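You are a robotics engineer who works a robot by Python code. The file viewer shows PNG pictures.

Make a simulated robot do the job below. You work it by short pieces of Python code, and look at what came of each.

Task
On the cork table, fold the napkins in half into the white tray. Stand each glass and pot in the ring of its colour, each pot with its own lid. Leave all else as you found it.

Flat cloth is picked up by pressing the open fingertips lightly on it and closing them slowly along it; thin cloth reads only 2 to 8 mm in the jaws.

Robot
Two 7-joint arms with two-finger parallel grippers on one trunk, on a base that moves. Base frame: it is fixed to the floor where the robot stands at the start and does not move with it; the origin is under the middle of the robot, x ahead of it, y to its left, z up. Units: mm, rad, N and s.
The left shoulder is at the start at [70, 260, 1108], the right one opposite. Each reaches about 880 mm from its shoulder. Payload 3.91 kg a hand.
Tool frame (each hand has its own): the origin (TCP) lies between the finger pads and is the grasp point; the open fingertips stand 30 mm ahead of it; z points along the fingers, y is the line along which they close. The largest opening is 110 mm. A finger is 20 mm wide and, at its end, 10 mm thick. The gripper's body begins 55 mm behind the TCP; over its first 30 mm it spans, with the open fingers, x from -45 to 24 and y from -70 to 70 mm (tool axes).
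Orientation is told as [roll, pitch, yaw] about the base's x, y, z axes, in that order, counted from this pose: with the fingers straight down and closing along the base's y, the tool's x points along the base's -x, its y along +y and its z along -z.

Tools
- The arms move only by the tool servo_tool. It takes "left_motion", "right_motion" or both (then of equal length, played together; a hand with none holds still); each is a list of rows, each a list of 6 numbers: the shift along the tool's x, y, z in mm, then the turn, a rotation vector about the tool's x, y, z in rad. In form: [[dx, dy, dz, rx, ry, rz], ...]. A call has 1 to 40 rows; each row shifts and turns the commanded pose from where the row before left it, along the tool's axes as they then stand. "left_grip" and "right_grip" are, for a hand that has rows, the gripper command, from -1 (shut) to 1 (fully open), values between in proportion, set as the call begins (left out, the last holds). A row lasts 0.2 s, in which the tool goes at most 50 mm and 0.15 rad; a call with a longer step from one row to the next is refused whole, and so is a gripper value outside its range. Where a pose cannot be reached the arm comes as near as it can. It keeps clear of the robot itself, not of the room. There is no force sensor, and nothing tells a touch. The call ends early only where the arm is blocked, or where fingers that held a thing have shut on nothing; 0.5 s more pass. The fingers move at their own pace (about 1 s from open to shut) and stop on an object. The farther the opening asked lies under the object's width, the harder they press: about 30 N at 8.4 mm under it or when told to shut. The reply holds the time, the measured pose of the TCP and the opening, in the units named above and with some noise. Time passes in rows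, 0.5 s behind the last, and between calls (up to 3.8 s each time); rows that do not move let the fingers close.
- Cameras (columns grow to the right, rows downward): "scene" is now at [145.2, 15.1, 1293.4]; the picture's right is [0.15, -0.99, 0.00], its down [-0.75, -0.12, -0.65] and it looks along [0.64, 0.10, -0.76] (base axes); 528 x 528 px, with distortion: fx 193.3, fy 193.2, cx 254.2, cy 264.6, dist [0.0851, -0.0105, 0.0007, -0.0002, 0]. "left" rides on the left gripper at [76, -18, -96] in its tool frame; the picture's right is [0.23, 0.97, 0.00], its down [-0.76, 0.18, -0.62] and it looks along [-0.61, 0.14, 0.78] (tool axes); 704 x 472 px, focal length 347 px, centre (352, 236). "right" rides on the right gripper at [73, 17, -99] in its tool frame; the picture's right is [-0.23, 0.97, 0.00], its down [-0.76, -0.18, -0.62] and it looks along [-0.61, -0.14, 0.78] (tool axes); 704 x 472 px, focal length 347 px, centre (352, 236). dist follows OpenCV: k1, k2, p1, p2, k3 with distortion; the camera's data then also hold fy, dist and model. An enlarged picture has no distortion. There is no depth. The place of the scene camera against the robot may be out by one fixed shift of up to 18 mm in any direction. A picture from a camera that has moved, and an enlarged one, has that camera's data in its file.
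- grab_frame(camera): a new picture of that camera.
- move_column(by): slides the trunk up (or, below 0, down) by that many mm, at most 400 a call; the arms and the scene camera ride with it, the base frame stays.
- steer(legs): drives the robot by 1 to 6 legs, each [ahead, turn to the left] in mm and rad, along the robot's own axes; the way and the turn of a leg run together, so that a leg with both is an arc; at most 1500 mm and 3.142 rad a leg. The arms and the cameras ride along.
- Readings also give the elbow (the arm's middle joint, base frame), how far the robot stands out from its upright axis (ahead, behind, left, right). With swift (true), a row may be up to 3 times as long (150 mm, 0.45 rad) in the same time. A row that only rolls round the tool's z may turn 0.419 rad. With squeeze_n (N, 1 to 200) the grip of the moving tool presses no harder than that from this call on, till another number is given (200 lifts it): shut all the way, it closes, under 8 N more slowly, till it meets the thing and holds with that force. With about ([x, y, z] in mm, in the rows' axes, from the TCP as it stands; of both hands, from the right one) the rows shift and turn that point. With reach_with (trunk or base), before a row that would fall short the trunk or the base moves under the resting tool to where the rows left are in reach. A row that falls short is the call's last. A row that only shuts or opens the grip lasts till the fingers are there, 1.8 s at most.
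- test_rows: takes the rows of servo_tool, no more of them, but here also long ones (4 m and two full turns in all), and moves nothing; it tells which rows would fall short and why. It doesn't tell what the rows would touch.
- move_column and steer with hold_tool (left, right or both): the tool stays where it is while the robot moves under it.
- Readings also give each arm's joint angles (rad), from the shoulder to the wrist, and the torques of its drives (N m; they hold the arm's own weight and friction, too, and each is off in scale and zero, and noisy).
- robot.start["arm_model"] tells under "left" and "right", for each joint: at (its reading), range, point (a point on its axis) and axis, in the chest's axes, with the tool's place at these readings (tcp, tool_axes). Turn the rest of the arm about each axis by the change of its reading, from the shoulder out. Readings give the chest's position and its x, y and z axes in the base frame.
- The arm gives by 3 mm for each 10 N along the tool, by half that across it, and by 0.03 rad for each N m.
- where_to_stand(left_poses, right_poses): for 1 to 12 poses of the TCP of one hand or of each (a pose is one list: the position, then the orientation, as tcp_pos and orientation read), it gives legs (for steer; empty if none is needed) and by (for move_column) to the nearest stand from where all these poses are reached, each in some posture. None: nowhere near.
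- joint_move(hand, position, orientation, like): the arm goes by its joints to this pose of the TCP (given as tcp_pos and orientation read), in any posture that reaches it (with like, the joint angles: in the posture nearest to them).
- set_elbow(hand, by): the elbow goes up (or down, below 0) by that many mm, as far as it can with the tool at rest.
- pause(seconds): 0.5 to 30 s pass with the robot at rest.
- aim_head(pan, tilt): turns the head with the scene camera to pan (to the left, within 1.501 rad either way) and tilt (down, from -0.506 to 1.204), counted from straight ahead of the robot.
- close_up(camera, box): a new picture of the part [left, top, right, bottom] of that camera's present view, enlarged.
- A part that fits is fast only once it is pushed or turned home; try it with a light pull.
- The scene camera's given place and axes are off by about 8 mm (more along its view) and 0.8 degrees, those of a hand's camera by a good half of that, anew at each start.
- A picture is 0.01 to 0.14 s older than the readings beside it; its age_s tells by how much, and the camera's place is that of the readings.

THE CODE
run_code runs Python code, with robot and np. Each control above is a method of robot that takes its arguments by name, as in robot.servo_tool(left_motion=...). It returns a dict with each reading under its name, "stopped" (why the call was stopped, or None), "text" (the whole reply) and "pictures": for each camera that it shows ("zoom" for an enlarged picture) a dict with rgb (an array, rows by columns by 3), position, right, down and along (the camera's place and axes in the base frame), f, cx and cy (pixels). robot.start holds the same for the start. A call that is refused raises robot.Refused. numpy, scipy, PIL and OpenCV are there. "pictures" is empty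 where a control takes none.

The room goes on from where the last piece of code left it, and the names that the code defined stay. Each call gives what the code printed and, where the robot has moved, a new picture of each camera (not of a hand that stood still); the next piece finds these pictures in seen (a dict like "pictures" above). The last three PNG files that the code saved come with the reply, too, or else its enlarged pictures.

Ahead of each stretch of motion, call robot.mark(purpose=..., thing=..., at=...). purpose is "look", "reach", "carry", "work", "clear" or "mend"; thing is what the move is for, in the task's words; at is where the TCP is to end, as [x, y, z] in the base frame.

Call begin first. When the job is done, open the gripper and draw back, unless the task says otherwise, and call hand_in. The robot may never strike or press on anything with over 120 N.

Request:
begin()

```text
The code runs in /workdir/runs/start0.
t: 0.0
left_tcp_pos: [442.8, 453.2, 969.8]
left_orientation: [0.002, 0.0, 0.004]
left_finger_gap: 110.1
left_joint angles: [-0.522, 2.314, 0.358, 1.983, -1.038, 0.456, 2.443]
left_joint torques: [17.92, 7.83, 8.6, -2.22, -0.26, 0.01, -0.04]
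left_elbow: [227.0, 532.0, 1322.0]
right_tcp_pos: [314.5, 34.9, 1073.2]
right_orientation: [0.0, 0.0, 0.0]
right_finger_gap: 110.1
right_joint angles: [2.33, -0.04, -1.511, 2.011, -1.204, 0.682, -2.508]
right_joint torques: [13.63, 9.98, 6.62, -3.32, -0.38, -0.18, -0.23]
right_elbow: [342.0, -214.0, 1369.0]
trunk travel left (down, up): [-618.0, 322.0]
robot x, y, heading: [-2.0, 2.0, 0.0]
stands out: [500.0, 280.0, 620.0, 320.0]
chest position: [0.2, 0.3, 1107.5]
chest axes: [[1.0, 0.0, -0.0001], [0.0, 1.0, -0.0002], [0.0001, 0.0002, 1.0]]
head pan, tilt: [0.154, 0.86]
at 0 s; pictures: scene, right, left
```

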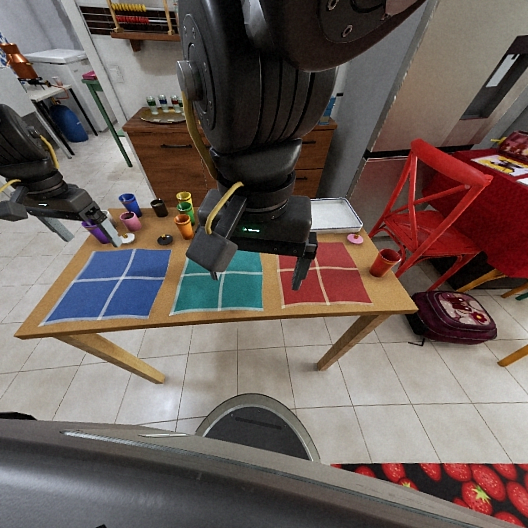

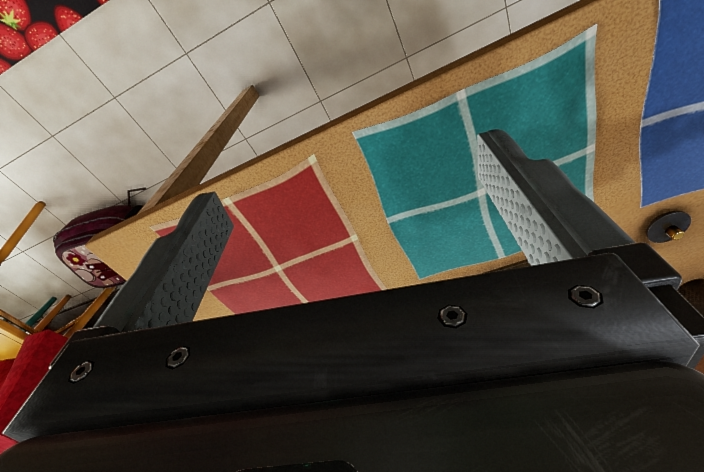

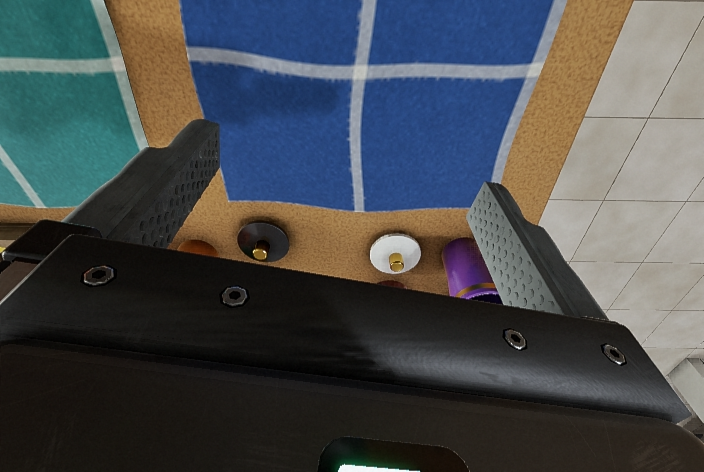

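```python
from PIL import Image
import json
print(robot.start.keys())
for k,v in robot.start['pictures'].items():
    print(k,{kk:vv for kk,vv in v.items() if kk!='rgb'})
r=robot.close_up(camera='scene',box=[60,160,230,290])
Image.fromarray(r['pictures']['zoom']['rgb']).save('a.png')
print({kk:vv for kk,vv in r['pictures']['zoom'].items() if kk!='rgb'})
r=robot.close_up(camera='scene',box=[270,170,430,330])
Image.fromarray(r['pictures']['zoom']['rgb']).save('b.png')
print(json.dumps(robot.start['arm_model'])[:3000])
```

```text
dict_keys(['stopped', 'text', 't', 'left_tcp_pos', 'left_orientation', 'left_finger_gap', 'left_joint angles', 'left_joint torques', 'left_elbow', 'right_tcp_pos', 'right_orientation', 'right_finger_gap', 'right_joint angles', 'right_joint torques', 'right_elbow', 'trunk travel left (down, up)', 'robot x, y, heading', 'stands out', 'chest position', 'chest axes', 'head pan, tilt', 'pictures', 'arm_model'])
scene {'position': array([ 145.2,   15.1, 1293.4]), 'right': array([ 1.535e-01, -9.881e-01,  2.000e-04]), 'down': array([-0.7494, -0.1166, -0.6518]), 'along': array([ 0.644 ,  0.0999, -0.7584]), 'f': 193.3, 'cx': 254.2, 'cy': 264.6, 'fy': 193.2, 'dist': array([ 0.0851, -0.0105,  0.0007, -0.0002,  0.    ]), 'model': 'radial', 'age_s': 0.031}
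right {'position': array([ 240.9,   51.8, 1171.9]), 'right': array([ 2.270e-01,  9.739e-01, -6.000e-04]), 'down': array([ 0.7623, -0.1773,  0.6225]), 'along': array([ 0.6061, -0.1417, -0.7827]), 'f': 347.4, 'cx': 352.0, 'cy': 236.0, 'age_s': 0.016}
left {'position': array([ 367.9,  435.2, 1067.2]), 'right': array([-2.309e-01,  9.730e-01,  9.000e-04]), 'down': array([0.761 , 0.1801, 0.6233]), 'along': array([ 0.6063,  0.1446, -0.782 ]), 'f': 347.4, 'cx': 352.0, 'cy': 236.0, 'age_s': 0.019}
{'position': array([ 145.2,   15.1, 1293.4]), 'right': array([ 1.535e-01, -9.881e-01,  2.000e-04]), 'down': array([-0.7494, -0.1166, -0.6518]), 'along': array([ 0.644 ,  0.0999, -0.7584]), 'f': 645.8, 'cx': 606.8, 'cy': 392.4, 'age_s': 0.031}
{"left": {"at": [-0.52133, 2.31343, 0.35849, 1.98287, -1.03795, 0.45483, 2.44276], "range": [[-1.15192, 2.96706], [-0.40143, 2.56563], [-2.56563, 2.56563], [0.03491, 2.51327], [-1.46608, 1.46608], [-2.00713, 2.00713], [-3.00197, 3.00197]], "point": [[69.8, 187.5, 0.1], [69.8, 259.9, 0.1], [108.1, 343.5, 66.7], [226.4, 531.3, 214.6], [416.4, 430.3, 122.3], [442.5, 452.5, 52.7], [442.5, 452.5, -2.3]], "axis": [[0.0, -1.0, -0.0002], [0.8673, 0.0001, -0.4979], [-0.3367, -0.7366, -0.5866], [-0.0391, 0.6334, -0.7728], [-0.6853, -0.5799, -0.4406], [-0.6463, 0.7631, 0.0008], [-0.0005, -0.0015, 1.0]], "slides": [false, false, false, false, false, false, false], "tcp": [442.6, 452.7, -137.3], "tool_axes": [[-1.0, -0.0038, -0.0005], [-0.0038, 1.0, 0.0015], [0.0005, 0.0015, -1.0]]}, "right": {"at": [2.33054, -0.03979, -1.51093, 2.0101, -1.20375, 0.68155, -2.50751], "range": [[-1.15192, 2.96706], [-0.40143, 2.56563], [-2.56563, 2.56563], [0.03491, 2.51327], [-1.46608, 1.46608], [-2.00713, 2.00713], [-3.00197, 3.00197]], "point": [[69.8, -188.0, 0.0], [69.8, -260.4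, 0.0], [152.1, -255.9, 78.2], [341.8, -214.5, 261.0], [275.0, 5.4, 216.0], [314.3, 34.4, 155.8], [314.2, 34.4, 100.8]], "axis": [[0.0, -1.0, -0.0002], [0.6889, 0.0002, -0.7249], [0.7243, 0.0396, 0.6883], [-0.6859, -0.06, 0.7252], [0.6258, 0.46, 0.6299], [-0.5928, 0.8054, 0.0007], [-0.0006, 0.0004, -1.0]], "slides": [false, false, false, false, false, false, false], "tcp": [314.2, 34.4, -34.2], "tool_axes": [[-1.0, -0.0004, 0.0006], [-0.0004, 1.0, 0.0004], [-0.0006, 0.0004, -1.0]]}}
at 0 s; pictures: a.png, b.png
```

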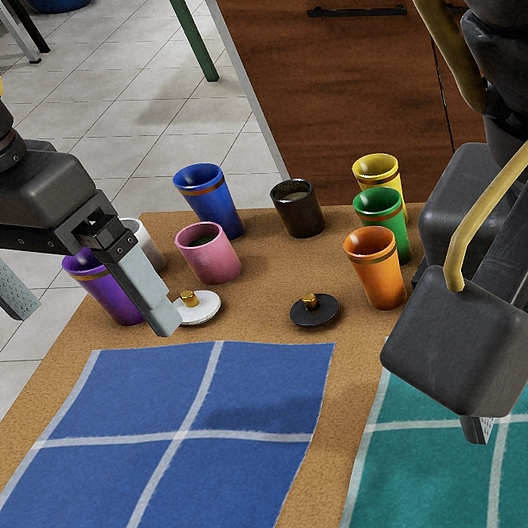

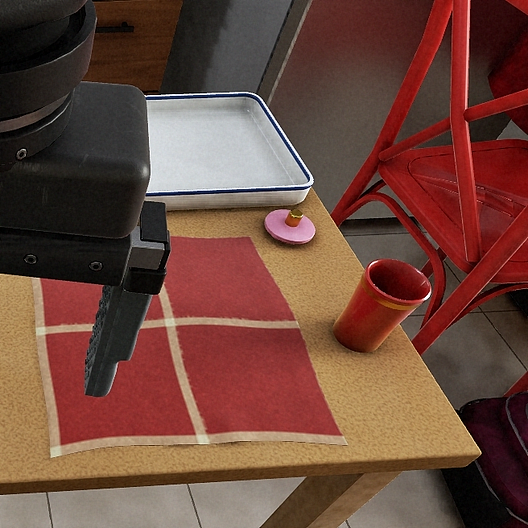

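```python
import cv2
from scipy.spatial.transform import Rotation as Rot
np.set_printoptions(precision=3,suppress=True,linewidth=160)
R0=np.diag([-1.,1,-1])
def rpy2R(o): return Rot.from_euler('xyz',o).as_matrix()@R0
def R2rpy(R): return Rot.from_matrix(R@R0.T).as_euler('xyz')
def ray(c,u,v):
    if 'dist' in c and c.get('dist') is not None:
        K=np.array([[c['f'],0,c['cx']],[0,c.get('fy',c['f']),c['cy']],[0,0,1.]])
        x,y=cv2.undistortPointsIter(np.array([[[u,v]]],float),K,np.array(c['dist'],float),None,None,(3,100,1e-9))[0,0]
    else:
        x=(u-c['cx'])/c['f']; y=(v-c['cy'])/c.get('fy',c['f'])
    d=np.array(c['along'])+x*np.array(c['right'])+y*np.array(c['down'])
    return np.array(c['position'],float),d/np.linalg.norm(d)
def onz(c,u,v,z):
    p,d=ray(c,u,v); return p+d*(z-p[2])/d[2]
def proj(c,P):
    P=np.atleast_2d(np.array(P,float))-c['position']
    z=P@c['along']; x=P@c['right']/z; y=P@c['down']/z
    if 'dist' in c:
        k1,k2,p1,p2,k3=c['dist']; r2=x*x+y*y; g=1+k1*r2+k2*r2**2+k3*r2**3
        x,y=x*g+2*p1*x*y+p2*(r2+2*x*x), y*g+p1*(r2+2*y*y)+2*p2*x*y
    return np.stack([c['cx']+c['f']*x,c['cy']+c.get('fy',c['f'])*y],-1).squeeze()
def tri(*obs):
    A=np.zeros((3,3));b=np.zeros(3);rs=[ray(*o) for o in obs]
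    for p,d in rs:
        M=np.eye(3)-np.outer(d,d);A+=M;b+=M@p
    X=np.linalg.solve(A,b)
    return X,np.array([np.linalg.norm(np.cross(X-p,d)) for p,d in rs])
def zoom(cam,box,name=None):
    z=robot.close_up(camera=cam,box=[int(b) for b in box])['pictures']['zoom']
    if name: Image.fromarray(z['rgb']).save(name)
    return z
S0=robot.start['pictures']
za=zoom('scene',[60,160,230,290]); zb=zoom('scene',[270,170,430,330])
print('white knob',tri((za,189,295),(S0['left'],396,265)))
print('black knob',tri((za,309,298),(S0['left'],260,254)))
print('blue far-right corner',tri((za,334,344),(S0['left'],229,200)))
print('blue cross',tri((za,181,435),(S0['left'],360,71)))
print('red cross',tri((zb,170,322),(S0['right'],277,268)))
print('red near left',tri((zb,51,457),(S0['right'],314,155)))
print('red near right',tri((zb,348,445),(S0['right'],150,228)))
print('teal cross',tri((S0['right'],480,193),(S0['scene'],222,272)))
print('teal nl',tri((S0['right'],597,25),(S0['scene'],169,315)))
print('teal nr',tri((S0['right'],353,132),(S0['scene'],264,311)))
```

```text
white knob (array([577.   , 522.63 , 845.013]), array([10.674, 10.674]))
black knob (array([597.902, 401.908, 838.767]), array([10.709, 10.709]))
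blue far-right corner (array([561.321, 367.177, 814.48 ]), array([9.543, 9.543]))
blue cross (array([427.32 , 451.059, 825.225]), array([6.062, 6.062]))
red cross (array([ 517.77 , -108.246,  862.325]), array([6.897, 6.897]))
red near left (array([367.78 , -13.602, 884.33 ]), array([1.989, 1.989]))
red near right (array([ 437.169, -246.778,  837.365]), array([4.081, 4.081]))
teal cross (array([ 237.469,   53.033, 1173.765]), array([2.648, 2.648]))
teal nl (array([327.518, 243.29 , 849.506]), array([9.019, 9.019]))
teal nr (array([351.045,  25.937, 892.978]), array([1.577, 1.577]))
at 0 s; pictures: 004_zoom.png, 005_zoom.png
```

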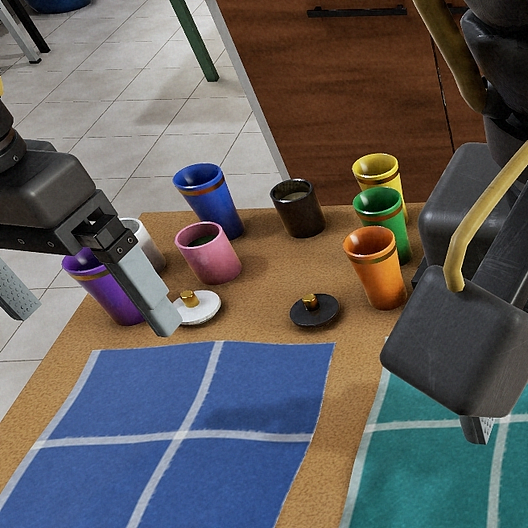

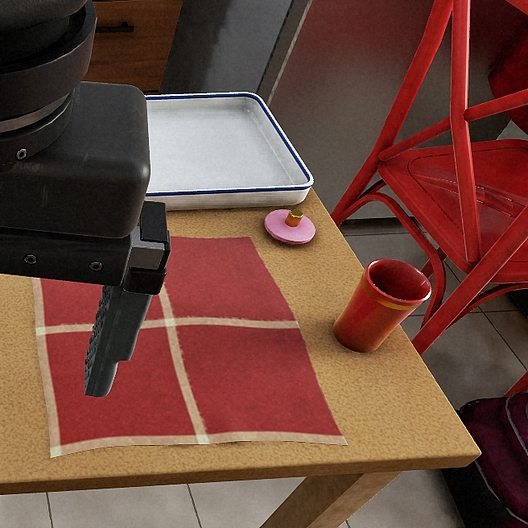

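```python
def ortho(c,z,xr,yr,s=1.0,grid=50):
    xs=np.arange(xr[1],xr[0],-1/s); ys=np.arange(yr[1],yr[0],-1/s)
    X,Y=np.meshgrid(xs,ys,indexing='ij')
    P=np.stack([X,Y,np.full_like(X,z)],-1).reshape(-1,3)
    uv=proj(c,P).reshape(X.shape+(2,)).astype(np.float32)
    behind=((P-c['position'])@c['along']<=1).reshape(X.shape)
    uv[behind]=-1
    im=cv2.remap(np.ascontiguousarray(c['rgb']),uv[...,0],uv[...,1],cv2.INTER_CUBIC)
    if grid:
        for x in np.arange(np.ceil(xr[0]/grid)*grid,xr[1],grid):
            r=int((xr[1]-x)*s); cv2.putText(im,str(int(x)),(2,r+4),0,0.35,(255,255,0),1)
            for y in np.arange(np.ceil(yr[0]/grid)*grid,yr[1],grid):
                cc=int((yr[1]-y)*s); cv2.drawMarker(im,(cc,r),(255,255,255),0,5,1)
        for y in np.arange(np.ceil(yr[0]/grid)*grid,yr[1],grid):
            cc=int((yr[1]-y)*s); cv2.putText(im,str(int(y)),(cc-12,12),0,0.35,(255,255,0),1)
    return im
def save(im,n): Image.fromarray(im).save(n)
save(ortho(S0['scene'],820,(200,1100),(-550,750),0.9),'a.png')
save(ortho(S0['left'],820,(200,1100),(-550,750),0.9),'b.png')
save(ortho(S0['right'],820,(200,1100),(-550,750),0.9),'c.png')
```

```text
at 0 s; pictures: a.png, b.png, c.png
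```

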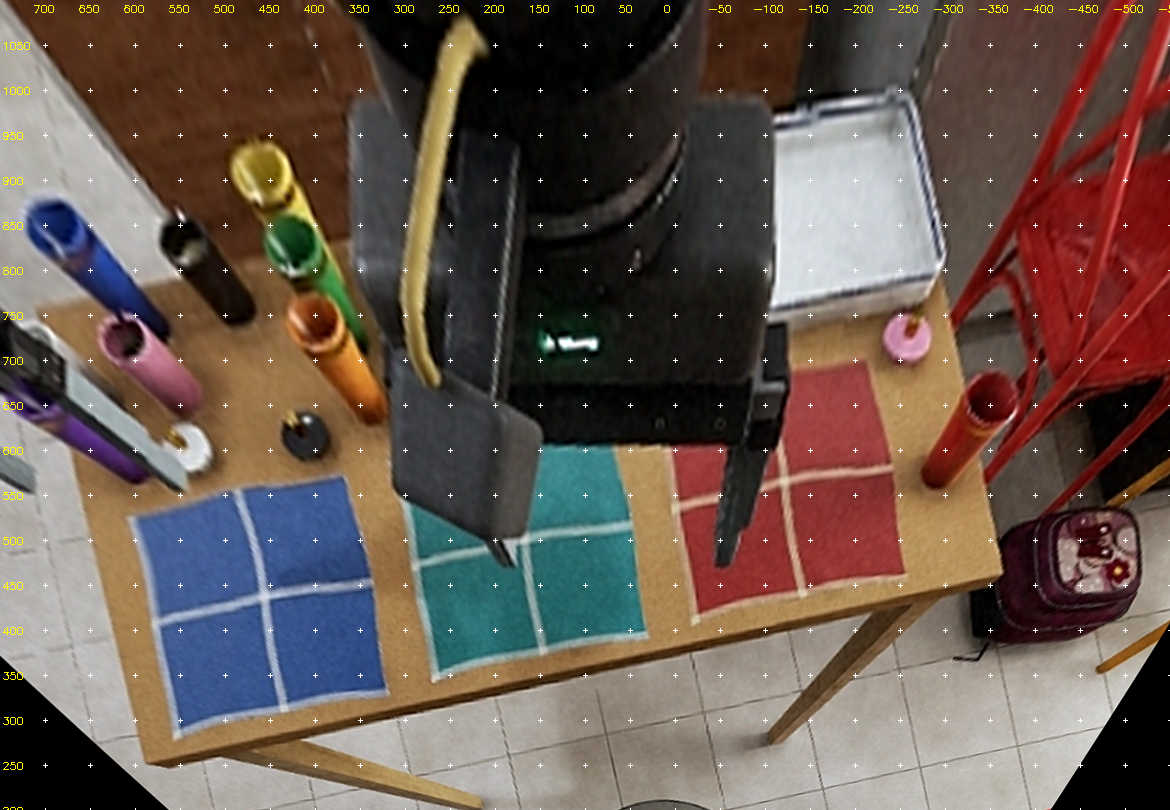

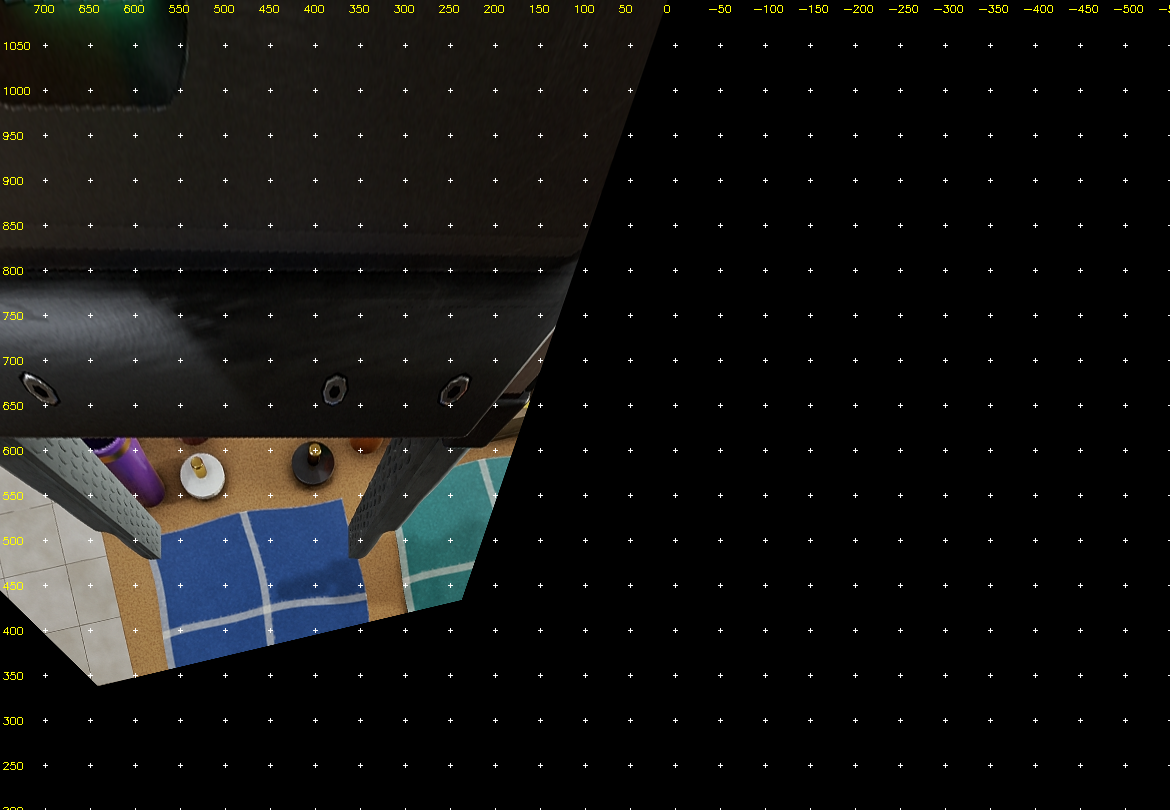

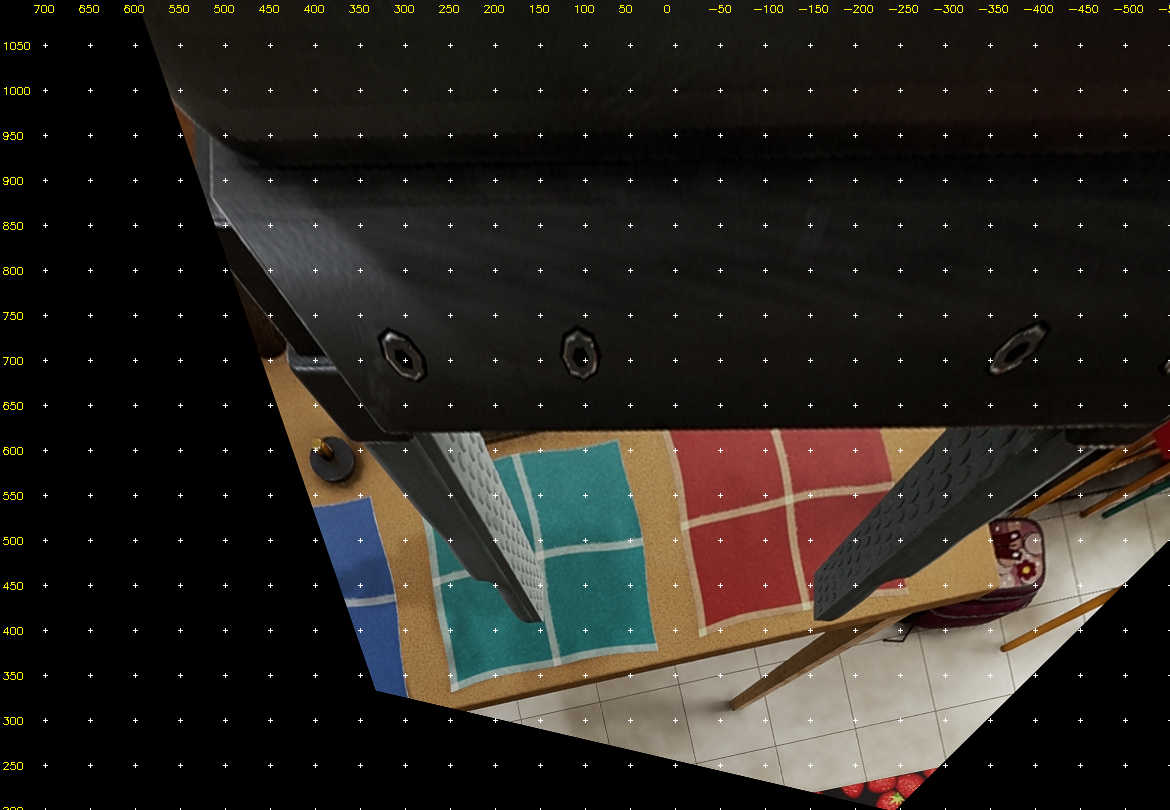

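```python
from scipy.optimize import least_squares
AM=robot.start['arm_model']
ST=dict(robot.start)
def fk(h,q,pts=False):
    m=AM[h]; R=np.eye(3); t=np.zeros(3); P=[];A=[]
    for i in range(7):
        p=np.array(m['point'][i]); a=np.array(m['axis'][i]); a=a/np.linalg.norm(a)
        P.append(R@p+t); A.append(R@a)
        Ri=Rot.from_rotvec(a*(q[i]-m['at'][i])).as_matrix()
        t=R@(p-Ri@p)+t; R=R@Ri
    tcp=R@np.array(m['tcp'])+t; Rt=R@np.array(m['tool_axes']).T
    return (tcp,Rt,np.array(P),np.array(A)) if pts else (tcp,Rt)
def chest(st=None):
    st=st or ST
    return np.array(st['chest position']),np.array(st['chest axes']).T
def Rz(a): return Rot.from_euler('z',a).as_matrix()
def ik(h,p,R,q0,ch=None,it=80,qref=None):
    c,C=ch or chest()
    p=C.T@(np.array(p,float)-c); R=C.T@R
    lo,hi=np.array(AM[h]['range']).T; lo=lo+0.04; hi=hi-0.04
    q=np.clip(np.array(q0,float),lo,hi)
    for k in range(it):
        t,Rt,P,A=fk(h,q,True)
        e=np.r_[(p-t)/300,Rot.from_matrix(R@Rt.T).as_rotvec()]
        if np.linalg.norm(e)<1e-3: break
        J=np.vstack([np.cross(A,t-P).T/300,A.T])
        free=np.ones(7,bool)
        for _ in range(3):
            Jf=J*free
            dq=Jf.T@np.linalg.solve(Jf@Jf.T+0.002*np.eye(6),e)
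            bad=((q<=lo+1e-6)&(dq<0))|((q>=hi-1e-6)&(dq>0))
            if not bad.any(): break
            free&=~bad
        n=np.abs(dq).max()
        if n>0.3: dq*=0.3/n
        q=np.clip(q+dq,lo,hi)
    t,Rt,P,A=fk(h,q,True)
    return q,np.linalg.norm(p-t),np.linalg.norm(Rot.from_matrix(R@Rt.T).as_rotvec()),C@P[3]+c
rng=np.random.default_rng(0)
def iks(h,p,R,n=25,ch=None):
    lo,hi=np.array(AM[h]['range']).T; out=[]
    for i in range(n):
        q,e,er,el=ik(h,p,R,rng.uniform(lo,hi),ch)
        if e<1 and er<0.01: out.append((q,el))
    return out
for yaw in [0.22,1.79,-1.35]:
    print('right yaw',yaw)
    for q,el in iks('right',[560,-220,830],rpy2R([0,0,yaw]),20): print(q,el.round())
for yaw in [0.22,-1.35]:
    print('left yaw',yaw)
    for q,el in iks('left',[515,-20,830],rpy2R([0,0,yaw]),20): print(q,el.round())
```

```text
right yaw 0.22
[ 2.012  0.283 -2.494  1.678 -0.749  0.344  2.69 ] [ 414. -348. 1243.]
right yaw 1.79
[ 1.647  0.475 -1.751  1.569 -1.425  0.068  0.873] [ 420. -406. 1129.]
[ 1.798  0.436 -2.035  1.615 -1.196  0.189  0.948] [ 419. -395. 1174.]
right yaw -1.35
[ 1.9    0.381 -2.239  1.645 -1.01   0.266 -2.127] [ 417. -378. 1206.]
left yaw 0.22
[ 1.993 -0.224 -2.358  1.525 -0.697  0.447 -2.709] [ 411.  155. 1237.]
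[ 1.852 -0.133 -2.1    1.47  -1.031  0.332 -2.873] [ 431.  183. 1196.]
left yaw -1.35
[ 1.728 -0.088 -1.884  1.415 -1.271  0.204  1.73 ] [ 441.  198. 1157.]
[ 1.636 -0.071 -1.726  1.372 -1.426  0.095  1.666] [ 445.  203. 1127.]
[ 1.636 -0.072 -1.727  1.371 -1.426  0.096  1.665] [ 445.  203. 1127.]
at 0 s; pictures: none, as the robot has not moved
```

```python
from scipy.spatial.transform import Slerp
CMD={h:(np.array(ST[h+'_tcp_pos'],float),rpy2R(ST[h+'_orientation'])) for h in ['left','right']}
def meas(h): return np.array(ST[h+'_tcp_pos'],float),rpy2R(ST[h+'_orientation'])
def upd(r,show=True):
    for k,v in r.items():
        if k not in('pictures','text'): ST[k]=v
    if show:
        print('t',r.get('t'),'stopped:',r.get('stopped'))
        for h in ['left','right']:
            print(' ',h,np.array(ST[h+'_tcp_pos']),np.array(ST[h+'_orientation']),'gap',ST[h+'_finger_gap'],'err',(meas(h)[0]-CMD[h][0]).round(1),'q',np.array(ST[h+'_joint angles']).round(2))
    return r
def resync(hs=('left','right')):
    for h in hs: CMD[h]=meas(h)
def dense(p0,R0_,wps,blend=40):
    # wps: list of (p,R); returns dense path with rounded corners
    P=[np.array(p0,float)]+[np.array(w[0],float) for w in wps]; Rs=[R0_]+[w[1] for w in wps]
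    n=len(P)-1
    pos=lambda s:(lambda i:P[i]+(P[i+1]-P[i])*(s-i))(min(int(s),n-1))
    S=np.linspace(0,n,60*n+1); X=np.array([pos(s) for s in S])
    for i in range(1,n):
        b=blend[i-1] if hasattr(blend,'__len__') else blend
        l0=np.linalg.norm(P[i]-P[i-1]); l1=np.linalg.norm(P[i+1]-P[i])
        if b<=0 or l0<1e-6 or l1<1e-6: continue
        a0=min(0.5,b/l0); a1=min(0.5,b/l1); A=pos(i-a0); B=pos(i+a1)
        for k,s in enumerate(S):
            if i-a0<s<i+a1:
                t=0.5*(s-i+a0)/a0 if s<i else 0.5+0.5*(s-i)/a1
                X[k]=(1-t)**2*A+2*t*(1-t)*P[i]+t*t*B
    Q=Slerp(np.arange(n+1),Rot.from_matrix(np.array(Rs)))(S)
    return S,X,Q
def plan(W,v=42,w=0.12,blend=40,ease=True,vseg=None,start=None):
    # W: {hand:[(p,R),...]} same number of waypoints for each
    D={h:dense(*((start or CMD)[h]),W[h],blend) for h in W}
    S=list(D.values())[0][0]; c=np.zeros(len(S)-1)
    vv=np.array([vseg[min(int(s),len(vseg)-1)] for s in S[:-1]],float) if vseg else v
    for h,(S,X,Q) in D.items():
        d=np.linalg.norm(np.diff(X,axis=0),axis=1)/vv
        rv=(Q[:-1].inv()*Q[1:]).as_rotvec(); a=np.linalg.norm(rv,axis=1)/w
        c=np.maximum(c,np.maximum(d,a))
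    T=np.r_[0,np.cumsum(c+1e-9)]; L=T[-1]
    if ease and L>1.5:
        n=int(np.ceil(L+1)); st=np.ones(n); st[0]=st[-1]=0.5
    else:
        n=max(1,int(np.ceil(L))); st=np.ones(n)
    tt=np.cumsum(st)/st.sum()*L; ss=np.clip(np.interp(tt,T,S),0,S[-1])
    out={}
    for h,(S,X,Q) in D.items():
        sl=Slerp(S,Q)(ss).as_matrix()
        out[h]=[(np.array([np.interp(s,S,X[:,k]) for k in range(3)]),sl[i]) for i,s in enumerate(ss)]
    return out
def torows(h,poses,start=None):
    p,R=start or CMD[h]; rows=[]
    for p2,R2 in poses:
        rows.append([float(x) for x in np.r_[R.T@(p2-p),Rot.from_matrix(R.T@R2).as_rotvec()]]); p,R=p2,R2
    return rows
def test(PL):
    r=robot.test_rows(**{h+'_motion':torows(h,PL[h]) for h in PL}); print(r['text'][:900]); return r
def run(PL,grip=None,show=True,**kw):
    n=len(list(PL.values())[0])
    for a in range(0,n,40):
        args={h+'_motion':torows(h,PL[h][a:a+40]) for h in PL}
        if a==0:
            for h,g in (grip or {}).items(): args[h+'_grip']=float(g)
        r=robot.servo_tool(**args,**kw)
        for h in PL: CMD[h]=PL[h][a:a+40][-1]
        upd(r,show or r['stopped'])
        if r['stopped']:
            print(r['text'][:600]); resync(list(PL)); raise RuntimeError('stopped')
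    return r
def G(mm): return float(np.clip(mm/55.-1,-1,1))
def Y(yaw,pitch=0,roll=0): return rpy2R([roll,pitch,yaw])
PL=plan({'right':[([480,-270,1030],Y(-1.35))]})
test(PL)
```

```text
every row is in reach
at 0 s; pictures: scene
```

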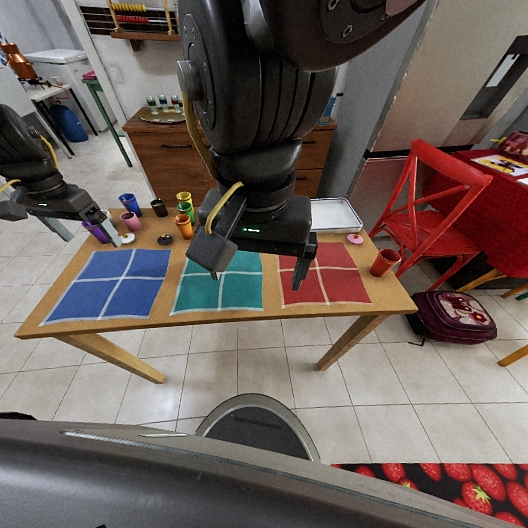

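```python
robot.mark(purpose='reach',thing='red napkin',at=[480,-270,1030])
run(PL)
```

```text
t 3.1 stopped: None
  left [443.  453.5 969.5] [0.    0.    0.004] gap 110.1 err [ 0.2  0.3 -0.3] q [-0.52  2.31  0.36  1.98 -1.04  0.46  2.44]
  right [ 480.3 -270.2 1029.4] [-0.002  0.003 -1.349] gap 110.1 err [ 0.3 -0.2 -0.6] q [ 2.33  0.6  -2.09  1.95 -1.3   0.55 -2.11]
at 3 s; pictures: scene, right
```

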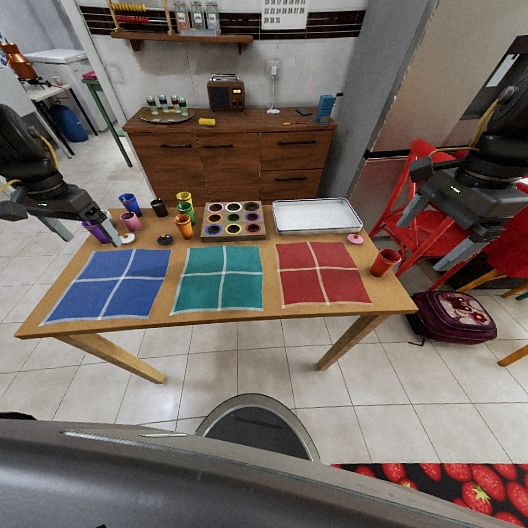

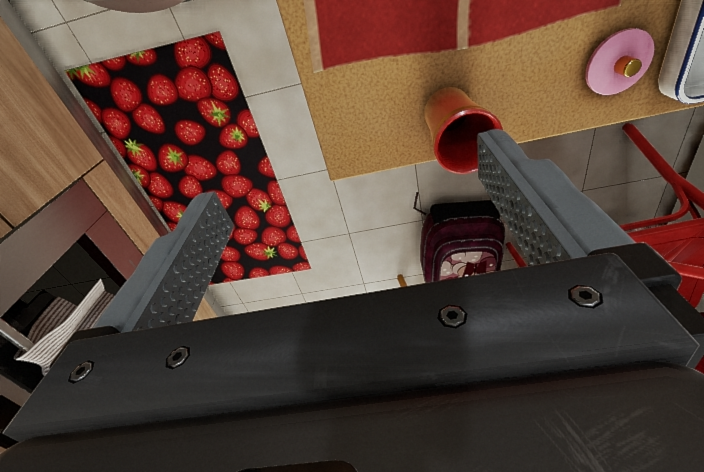

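```python
S1=dict(seen)
z1=zoom('scene',[190,178,278,266],'a.png')
z2=zoom('scene',[265,170,375,280],'b.png')
save(ortho(S1['scene'],795,(200,1100),(-550,750),0.9),'c.png')
```

```text
at 3 s; pictures: a.png, b.png, c.png
```

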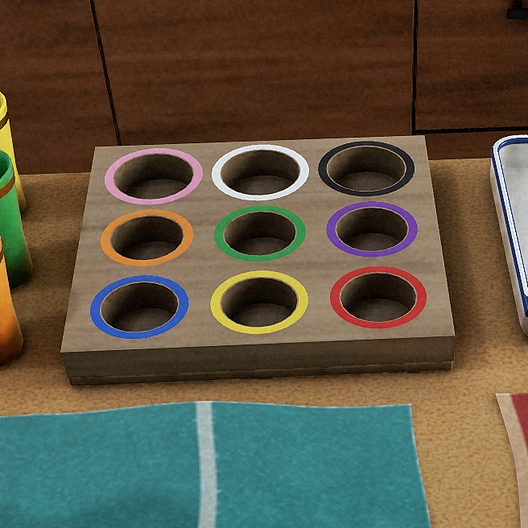

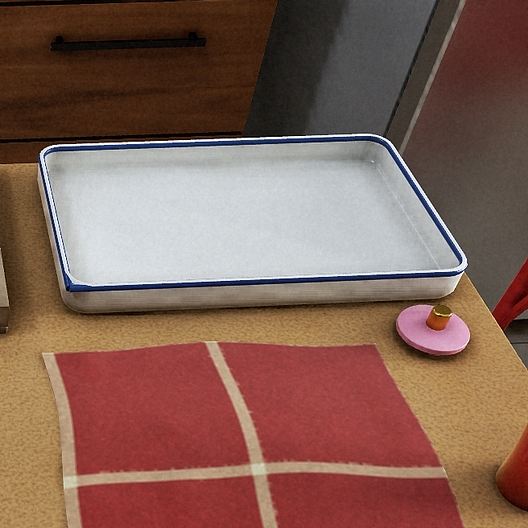

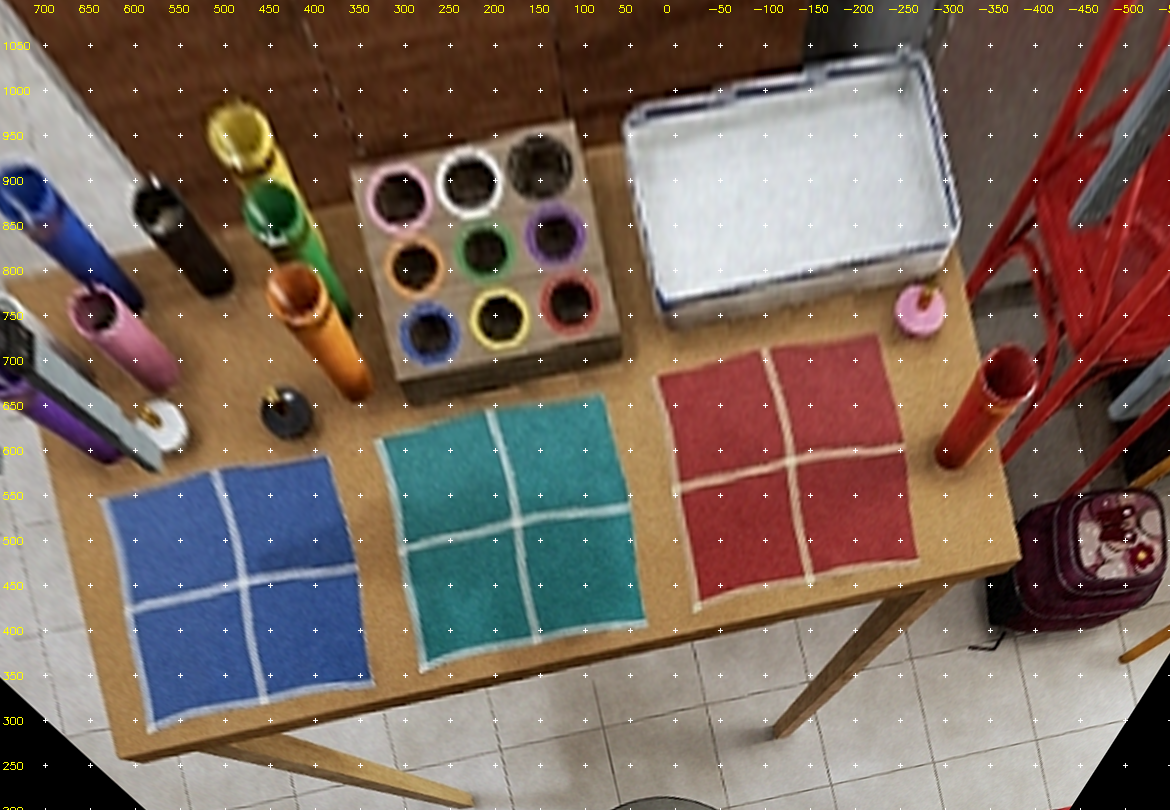

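```python
import time
t0=time.time()
r=robot.close_up(camera='right',box=[280,0,704,284]); print(time.time()-t0); print(r.keys()); print(r['text'][:500])
zr=r['pictures']['zoom']; print(zr['rgb'].shape,{k:v for k,v in zr.items() if k!='rgb'})
save(zr['rgb'],'a.png')
r=robot.grab_frame(camera='left'); print(r.keys()); print(r['text'][:800]); print({k:v for k,v in r['pictures']['left'].items() if k!='rgb'})
r=robot.grab_frame(camera='left'); print({k:v for k,v in r['pictures']['left'].items() if k!='rgb'})
zl=zoom('left',[170,40,550,295],'b.png')
print({k:v for k,v in S1['scene'].items() if k!='rgb'})
print(ST)
```

```text
]), 'down': array([0.761, 0.18 , 0.623]), 'along': array([ 0.606,  0.144, -0.782]), 'f': 347.4, 'cx': 352.0, 'cy': 236.0, 'age_s': 0.027}
{'position': array([ 368.1,  435.5, 1066.9]), 'right': array([-0.231,  0.973,  0.001]), 'down': array([0.761, 0.18 , 0.623]), 'along': array([ 0.606,  0.144, -0.782]), 'f': 347.4, 'cx': 352.0, 'cy': 236.0, 'age_s': 0.027}
{'position': array([ 145.3,   15.2, 1293.4]), 'right': array([ 0.154, -0.988,  0.   ]), 'down': array([-0.749, -0.117, -0.652]), 'along': array([ 0.644,  0.1  , -0.758]), 'f': 193.3, 'cx': 254.2, 'cy': 264.6, 'fy': 193.2, 'dist': array([ 0.085, -0.011,  0.001, -0.   ,  0.   ]), 'model': 'radial', 'age_s': 0.039}
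{'stopped': None, 'text': 't: 0.0\nleft_tcp_pos: [442.8, 453.2, 969.8]\nleft_orientation: [0.002, 0.0, 0.004]\nleft_finger_gap: 110.1\nleft_joint angles: [-0.522, 2.314, 0.358, 1.983, -1.038, 0.456, 2.443]\nleft_joint torques: [17.92, 7.83, 8.6, -2.22, -0.26, 0.01, -0.04]\nleft_elbow: [227.0, 532.0, 1322.0]\nright_tcp_pos: [314.5, 34.9, 1073.2]\nright_orientation: [0.0, 0.0, 0.0]\nright_finger_gap: 110.1\nright_joint angles: [2.33, -0.04, -1.511, 2.011, -1.204, 0.682, -2.508]\nright_joint torques: [13.63, 9.98, 6.62, -3.32, -0.38, -0.18, -0.23]\nright_elbow: [342.0, -214.0, 1369.0]\ntrunk travel left (down, up): [-618.0, 322.0]\nrobot x, y, heading: [-2.0, 2.0, 0.0]\nstands out: [500.0, 280.0, 620.0, 320.0]\nchest position: [0.2, 0.3, 1107.5]\nchest axes: [[1.0, 0.0, -0.0001], [0.0, 1.0, -0.0002], [0.0001, 0.0002, 1.0]]\nhead pan, tilt: [0.154, 0.86]', 't': 3.1, 'left_tcp_pos': [443.0, 453.5, 969.5], 'left_orientation': [0.0, 0.0, 0.004], 'left_finger_gap': 110.1, 'left_joint angles': [-0.522, 2.313, 0.358, 1.983, -1.038, 0.456, 2.442], 'left_joint torques': [17.46, 8.12, 8.56, -2.27, -0.24, 0.01, -0.09], 'left_elbow': [227.0, 532.0, 1322.0], 'right_tcp_pos': [480.3, -270.2, 1029.4], 'right_orientation': [-0.002, 0.003, -1.349], 'right_finger_gap': 110.1, 'right_joint angles': [2.334, 0.604, -2.091, 1.948, -1.299, 0.553, -2.107], 'right_joint torques': [17.31, -0.66, 6.84, -2.43, -0.43, -0.2, -0.26], 'right_elbow': [317.0, -453.0, 1322.0], 'trunk travel left (down, up)': [-618.0, 322.0], 'robot x, y, heading': [-2.0, 2.0, 0.0], 'stands out': [550.0, 280.0, 620.0, 530.0], 'chest position': [0.2, 0.3, 1107.5], 'chest axes': [[1.0, 0.0, -0.0002], [0.0, 1.0, -0.0003], [0.0002, 0.0003, 1.0]], 'head pan, tilt': [0.154, 0.86], 'pictures': {'scene': {'position': array([ 145.2,   15.1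, 1293.4]), 'right': array([ 0.153, -0.988,  0.   ]), 'down': array([-0.749, -0.117, -0.652]), 'along': array([ 0.644,  0.1  , -0.758]), 'f': 193.3, 'cx': 254.2, 'cy': 264.6, 'fy': 193.2, 'dist': array([ 0.085, -0.011,  0.001, -0.   ,  0.   ]), 'model': 'radial', 'age_s': 0.031, 'rgb': array([[[151, 155, 163],
        [150, 154, 163],
        [151, 156, 160],
        ...,
        [133, 132, 116],
        [139, 135, 124],
        [142, 140, 128]],

       [[153, 158, 164],
        [153, 157, 164],
        [150, 153, 160],
        ...,
        [138, 135, 122],
        [139, 135, 122],
        [143, 141, 127]],

       [[154, 161, 164],
        [153, 156, 163],
        [152, 154, 160],
        ...,
        [142, 140, 128],
        [142, 139, 125],
        [144, 143, 128]],

       ...,

       [[106, 106, 115],
        [102, 106, 112],
        [102, 106, 112],
        ...,
        [ 54,  26,  27],
        [ 41,  29,  29],
        [ 37,  33,  36]],

       [[103, 104, 113],
        [101, 104, 112],
        [105, 108, 114],
        ...,
        [ 65,  25,  25],
        [ 42,  21,  22],
        [ 39,  27,  32]],

       [[102, 104, 110],
        [104, 107, 115],
        [ 99, 103, 110],
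        ...,
        [ 96,  49,  48],
        [ 60,  31,  33],
        [ 43,  24,  29]]], shape=(528, 528, 3), dtype=uint8)}, 'right': {'position': array([ 240.9,   51.8, 1171.9]), 'right': array([ 0.227,  0.974, -0.001]), 'down': array([ 0.762, -0.177,  0.623]), 'along': array([ 0.606, -0.142, -0.783]), 'f': 347.4, 'cx': 352.0, 'cy': 236.0, 'age_s': 0.016, 'rgb': array([[[168,  41,  36],
        [184,  69,  56],
        [246, 142, 120],
        ...,
        [ 44,  69, 116],
        [ 45,  71, 119],
        [ 49,  74, 123]],

       [[187,  58,  55],
        [177,  51,  44],
        [192,  71,  61],
        ...,
        [ 46,  71, 120],
        [ 46,  72, 120],
        [ 47,  72, 121]],

       [[172,  37,  37],
        [180,  45,  43],
        [180,  47,  44],
        ...,
        [ 46,  72, 120],
        [ 47,  72, 120],
        [ 45,  71, 119]],

       ...,

       [[ 31,  26,  20],
        [ 32,  27,  21],
        [ 30,  25,  19],
        ...,
        [ 30,  26,  19],
        [ 31,  27,  21],
        [ 30,  26,  19]],

       [[ 31,  26,  21],
        [ 31,  27,  21],
        [ 30,  24,  19],
        ...,
        [ 28,  25,  19],
        [ 31,  28,  22],
        [ 30,  26,  20]],

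       [[ 33,  29,  23],
        [ 29,  26,  20],
        [ 31,  27,  20],
        ...,
        [ 28,  25,  20],
        [ 30,  27,  21],
        [ 31,  28,  22]]], shape=(472, 704, 3), dtype=uint8)}, 'left': {'position': array([ 367.9,  435.2, 1067.2]), 'right': array([-0.231,  0.973,  0.001]), 'down': array([0.761, 0.18 , 0.623]), 'along': array([ 0.606,  0.145, -0.782]), 'f': 347.4, 'cx': 352.0, 'cy': 236.0, 'age_s': 0.019, 'rgb': array([[[ 40,  97,  93],
        [ 44, 101,  99],
        [ 44, 102,  99],
        ...,
        [106,  99,  87],
        [108, 100,  88],
        [107,  97,  87]],

       [[ 42,  99,  96],
        [ 44, 101,  99],
        [ 43, 100,  98],
        ...,
        [120, 113, 100],
        [119, 112,  99],
        [107,  99,  88]],

       [[ 43,  99,  97],
        [ 43, 100,  97],
        [ 42,  98,  97],
        ...,
        [167, 161, 149],
        [167, 161, 149],
        [168, 161, 150]],

       ...,

       [[ 28,  22,  17],
        [ 26,  21,  16],
        [ 24,  19,  14],
        ...,
        [ 47,  38,  30],
        [ 45,  39,  30],
        [ 46,  38,  30]],

       [[ 28,  24,  18],
        [ 26,  21,  17],
        [ 25,  20,  15],
        ...,
        [ 46,  38,  30],
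        [ 46,  39,  31],
        [ 46,  39,  30]],

       [[ 30,  27,  20],
        [ 26,  21,  16],
        [ 25,  20,  16],
        ...,
        [ 48,  38,  31],
        [ 47,  38,  30],
        [ 46,  37,  28]]], shape=(472, 704, 3), dtype=uint8)}}, 'arm_model': {'left': {'at': [-0.52133, 2.31343, 0.35849, 1.98287, -1.03795, 0.45483, 2.44276], 'range': [[-1.15192, 2.96706], [-0.40143, 2.56563], [-2.56563, 2.56563], [0.03491, 2.51327], [-1.46608, 1.46608], [-2.00713, 2.00713], [-3.00197, 3.00197]], 'point': [[69.8, 187.5, 0.1], [69.8, 259.9, 0.1], [108.1, 343.5, 66.7], [226.4, 531.3, 214.6], [416.4, 430.3, 122.3], [442.5, 452.5, 52.7], [442.5, 452.5, -2.3]], 'axis': [[0.0, -1.0, -0.0002], [0.8673, 0.0001, -0.4979], [-0.3367, -0.7366, -0.5866], [-0.0391, 0.6334, -0.7728], [-0.6853, -0.5799, -0.4406], [-0.6463, 0.7631, 0.0008], [-0.0005, -0.0015, 1.0]], 'slides': [False, False, False, False, False, False, False], 'tcp': [442.6, 452.7, -137.3], 'tool_axes': [[-1.0, -0.0038, -0.0005], [-0.0038, 1.0, 0.0015], [0.0005, 0.0015, -1.0]]}, 'right': {'at': [2.33054, -0.03979, -1.51093, 2.0101, -1.20375, 0.68155, -2.50751], 'range': [[-1.15192, 2.96706], [-0.40143, 2.56563], [-2.56563, 2.56563], [0.03491, 2.51327], [-1.46608, 1.46608], [-2.00713, 2.00713], [-3.00197, 3.00197]], 'point': [[69.8, -188.0, 0.0], [69.8, -260.4, 0.0], [152.1, -255.9, 78.2], [341.8, -214.5, 261.0], [275.0, 5.4, 216.0], [314.3, 34.4, 155.8], [314.2, 34.4, 100.8]], 'axis': [[0.0, -1.0, -0.0002], [0.6889, 0.0002, -0.7249], [0.7243, 0.0396, 0.6883], [-0.6859, -0.06, 0.7252], [0.6258, 0.46, 0.6299], [-0.5928, 0.8054, 0.0007], [-0.0006, 0.0004, -1.0]], 'slides': [False, False, False, False, False, False, False], 'tcp': [314.2, 34.4, -34.2], 'tool_axes': [[-1.0, -0.0004, 0.0006], [-0.0004, 1.0, 0.0004], [-0.0006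, 0.0004, -1.0]]}}, "right joints allow a turn about the tool's z of": [5.061, -0.873]}
at 3 s; pictures: a.png, b.png
```

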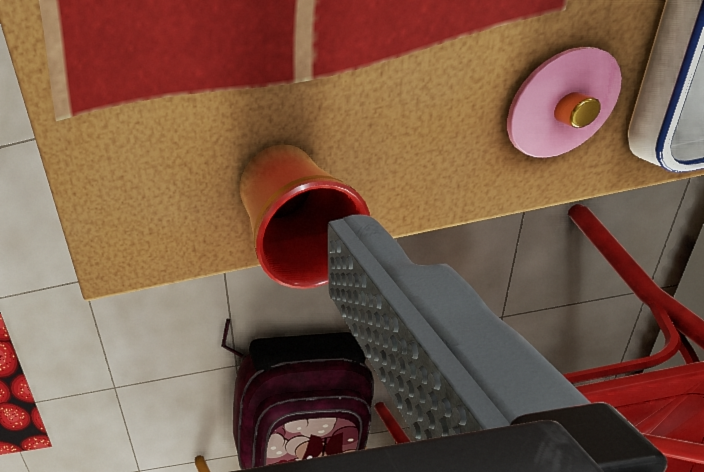

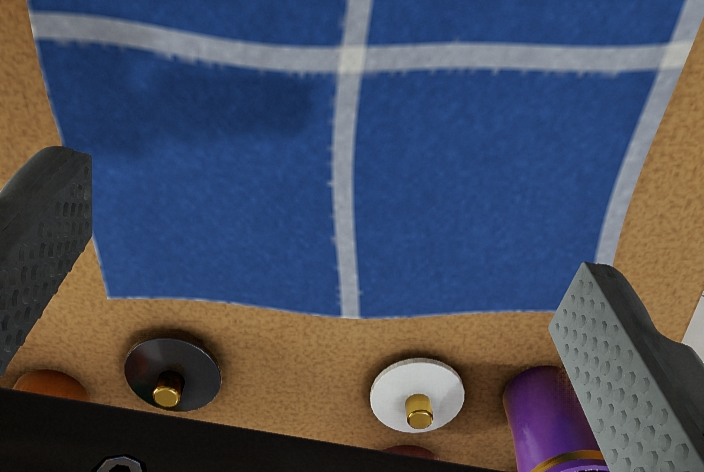

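```python
ST.pop('pictures',None); ST.pop('arm_model',None); ST.pop('text',None)
t0=time.time()
r=robot.close_up(camera='right',box=[280,0,704,284]); print(time.time()-t0); print(list(r.keys())); print(r['text'][:300])
zr=r['pictures']['zoom']; print(zr['rgb'].shape,{k:v for k,v in zr.items() if k!='rgb'})
```

```text
0.43454480171203613
['stopped', 'text', '1.66 times; it has an f, cx and cy of its own', 'pictures']
1.66 times; it has an f, cx and cy of its own
(472, 704, 3) {'position': array([ 480.8, -195.4, 1128.3]), 'right': array([ 1.   , -0.008, -0.003]), 'down': array([-0.004, -0.783,  0.622]), 'along': array([-0.008, -0.622, -0.783]), 'f': 576.9, 'cx': 119.5, 'cy': 391.8, 'age_s': 0.023}
at 3 s; pictures: 016_zoom.png
```

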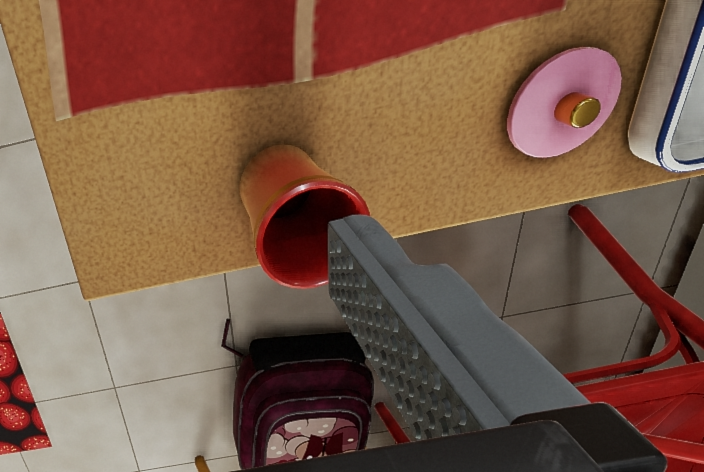

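```python
import os
def mosaic(cam,box=None,k=3):
    W,H=(528,528) if cam=='scene' else (704,472)
    box=box or ([0,0,704,330] if cam!='scene' else [0,160,440,350])
    tw,th=W/k,H/k
    nx=int(np.ceil((box[2]-box[0])/(tw*0.93)-0.07)); ny=int(np.ceil((box[3]-box[1])/(th*0.93)-0.07))
    xs=np.linspace(box[0],max(box[0],box[2]-tw),max(nx,1)); ys=np.linspace(box[1],max(box[1],box[3]-th),max(ny,1))
    T=[]
    for y in ys:
        for x in xs:
            x=min(x,W-tw); y=min(y,H-th)
            T.append(robot.close_up(camera=cam,box=[int(x),int(y),int(x+tw),int(y+th)])['pictures']['zoom'])
    f=max(t['f'] for t in T)
    ex=np.array([[(0-t['cx'])/t['f'],(0-t['cy'])/t['f'],(t['rgb'].shape[1]-t['cx'])/t['f'],(t['rgb'].shape[0]-t['cy'])/t['f']] for t in T])
    x0,y0=ex[:,0].min(),ex[:,1].min(); x1,y1=ex[:,2].max(),ex[:,3].max()
    cx,cy=-x0*f,-y0*f; w,h=int((x1-x0)*f),int((y1-y0)*f)
    acc=np.zeros((h,w,3),np.float32); ws=np.zeros((h,w),np.float32)
    for t in T:
        s=f/t['f']
        # pixel centres at +0.5
        M=np.array([[s,0,cx-s*t['cx']+0.5*s-0.5],[0,s,cy-s*t['cy']+0.5*s-0.5]])
        hh,ww=t['rgb'].shape[:2]
        wt=np.minimum.outer(np.minimum(np.arange(hh)+1,hh-np.arange(hh)),np.minimum(np.arange(ww)+1,ww-np.arange(ww))).astype(np.float32).clip(0,30)
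        a=cv2.warpAffine(t['rgb'].astype(np.float32),M,(w,h),flags=cv2.INTER_CUBIC,borderMode=cv2.BORDER_REPLICATE); b=cv2.warpAffine(wt,M,(w,h))
        acc+=a*b[...,None]; ws+=b
    out={kk:np.mean([t[kk] for t in T],0) for kk in['position','right','down','along']}
    out.update(rgb=(acc/np.maximum(ws,1e-6)[...,None]).clip(0,255).astype(np.uint8),f=f,cx=cx-0.5,cy=cy-0.5,cam=cam)
    for fn in os.listdir('.'):
        if fn.endswith('_zoom.png'): os.remove(fn)
    return out
V={}
V['L0']=mosaic('left'); V['R1']=mosaic('right'); V['S1']=mosaic('scene',k=5)
V['R0']=dict(S0['right'],cam='right',cx=351.5,cy=235.5)
for k in V: print(k,V[k]['rgb'].shape,V[k]['f'])
save(V['S1']['rgb'],'a.png'); save(V['R1']['rgb'],'b.png'); save(V['L0']['rgb'],'c.png')
```

```text
L0 (992, 2116, 3) 1044.5
R1 (992, 2116, 3) 1044.5
S1 (996, 2208, 3) 1030.2
R0 (472, 704, 3) 347.4
at 3 s; pictures: none, as the robot has not moved
```

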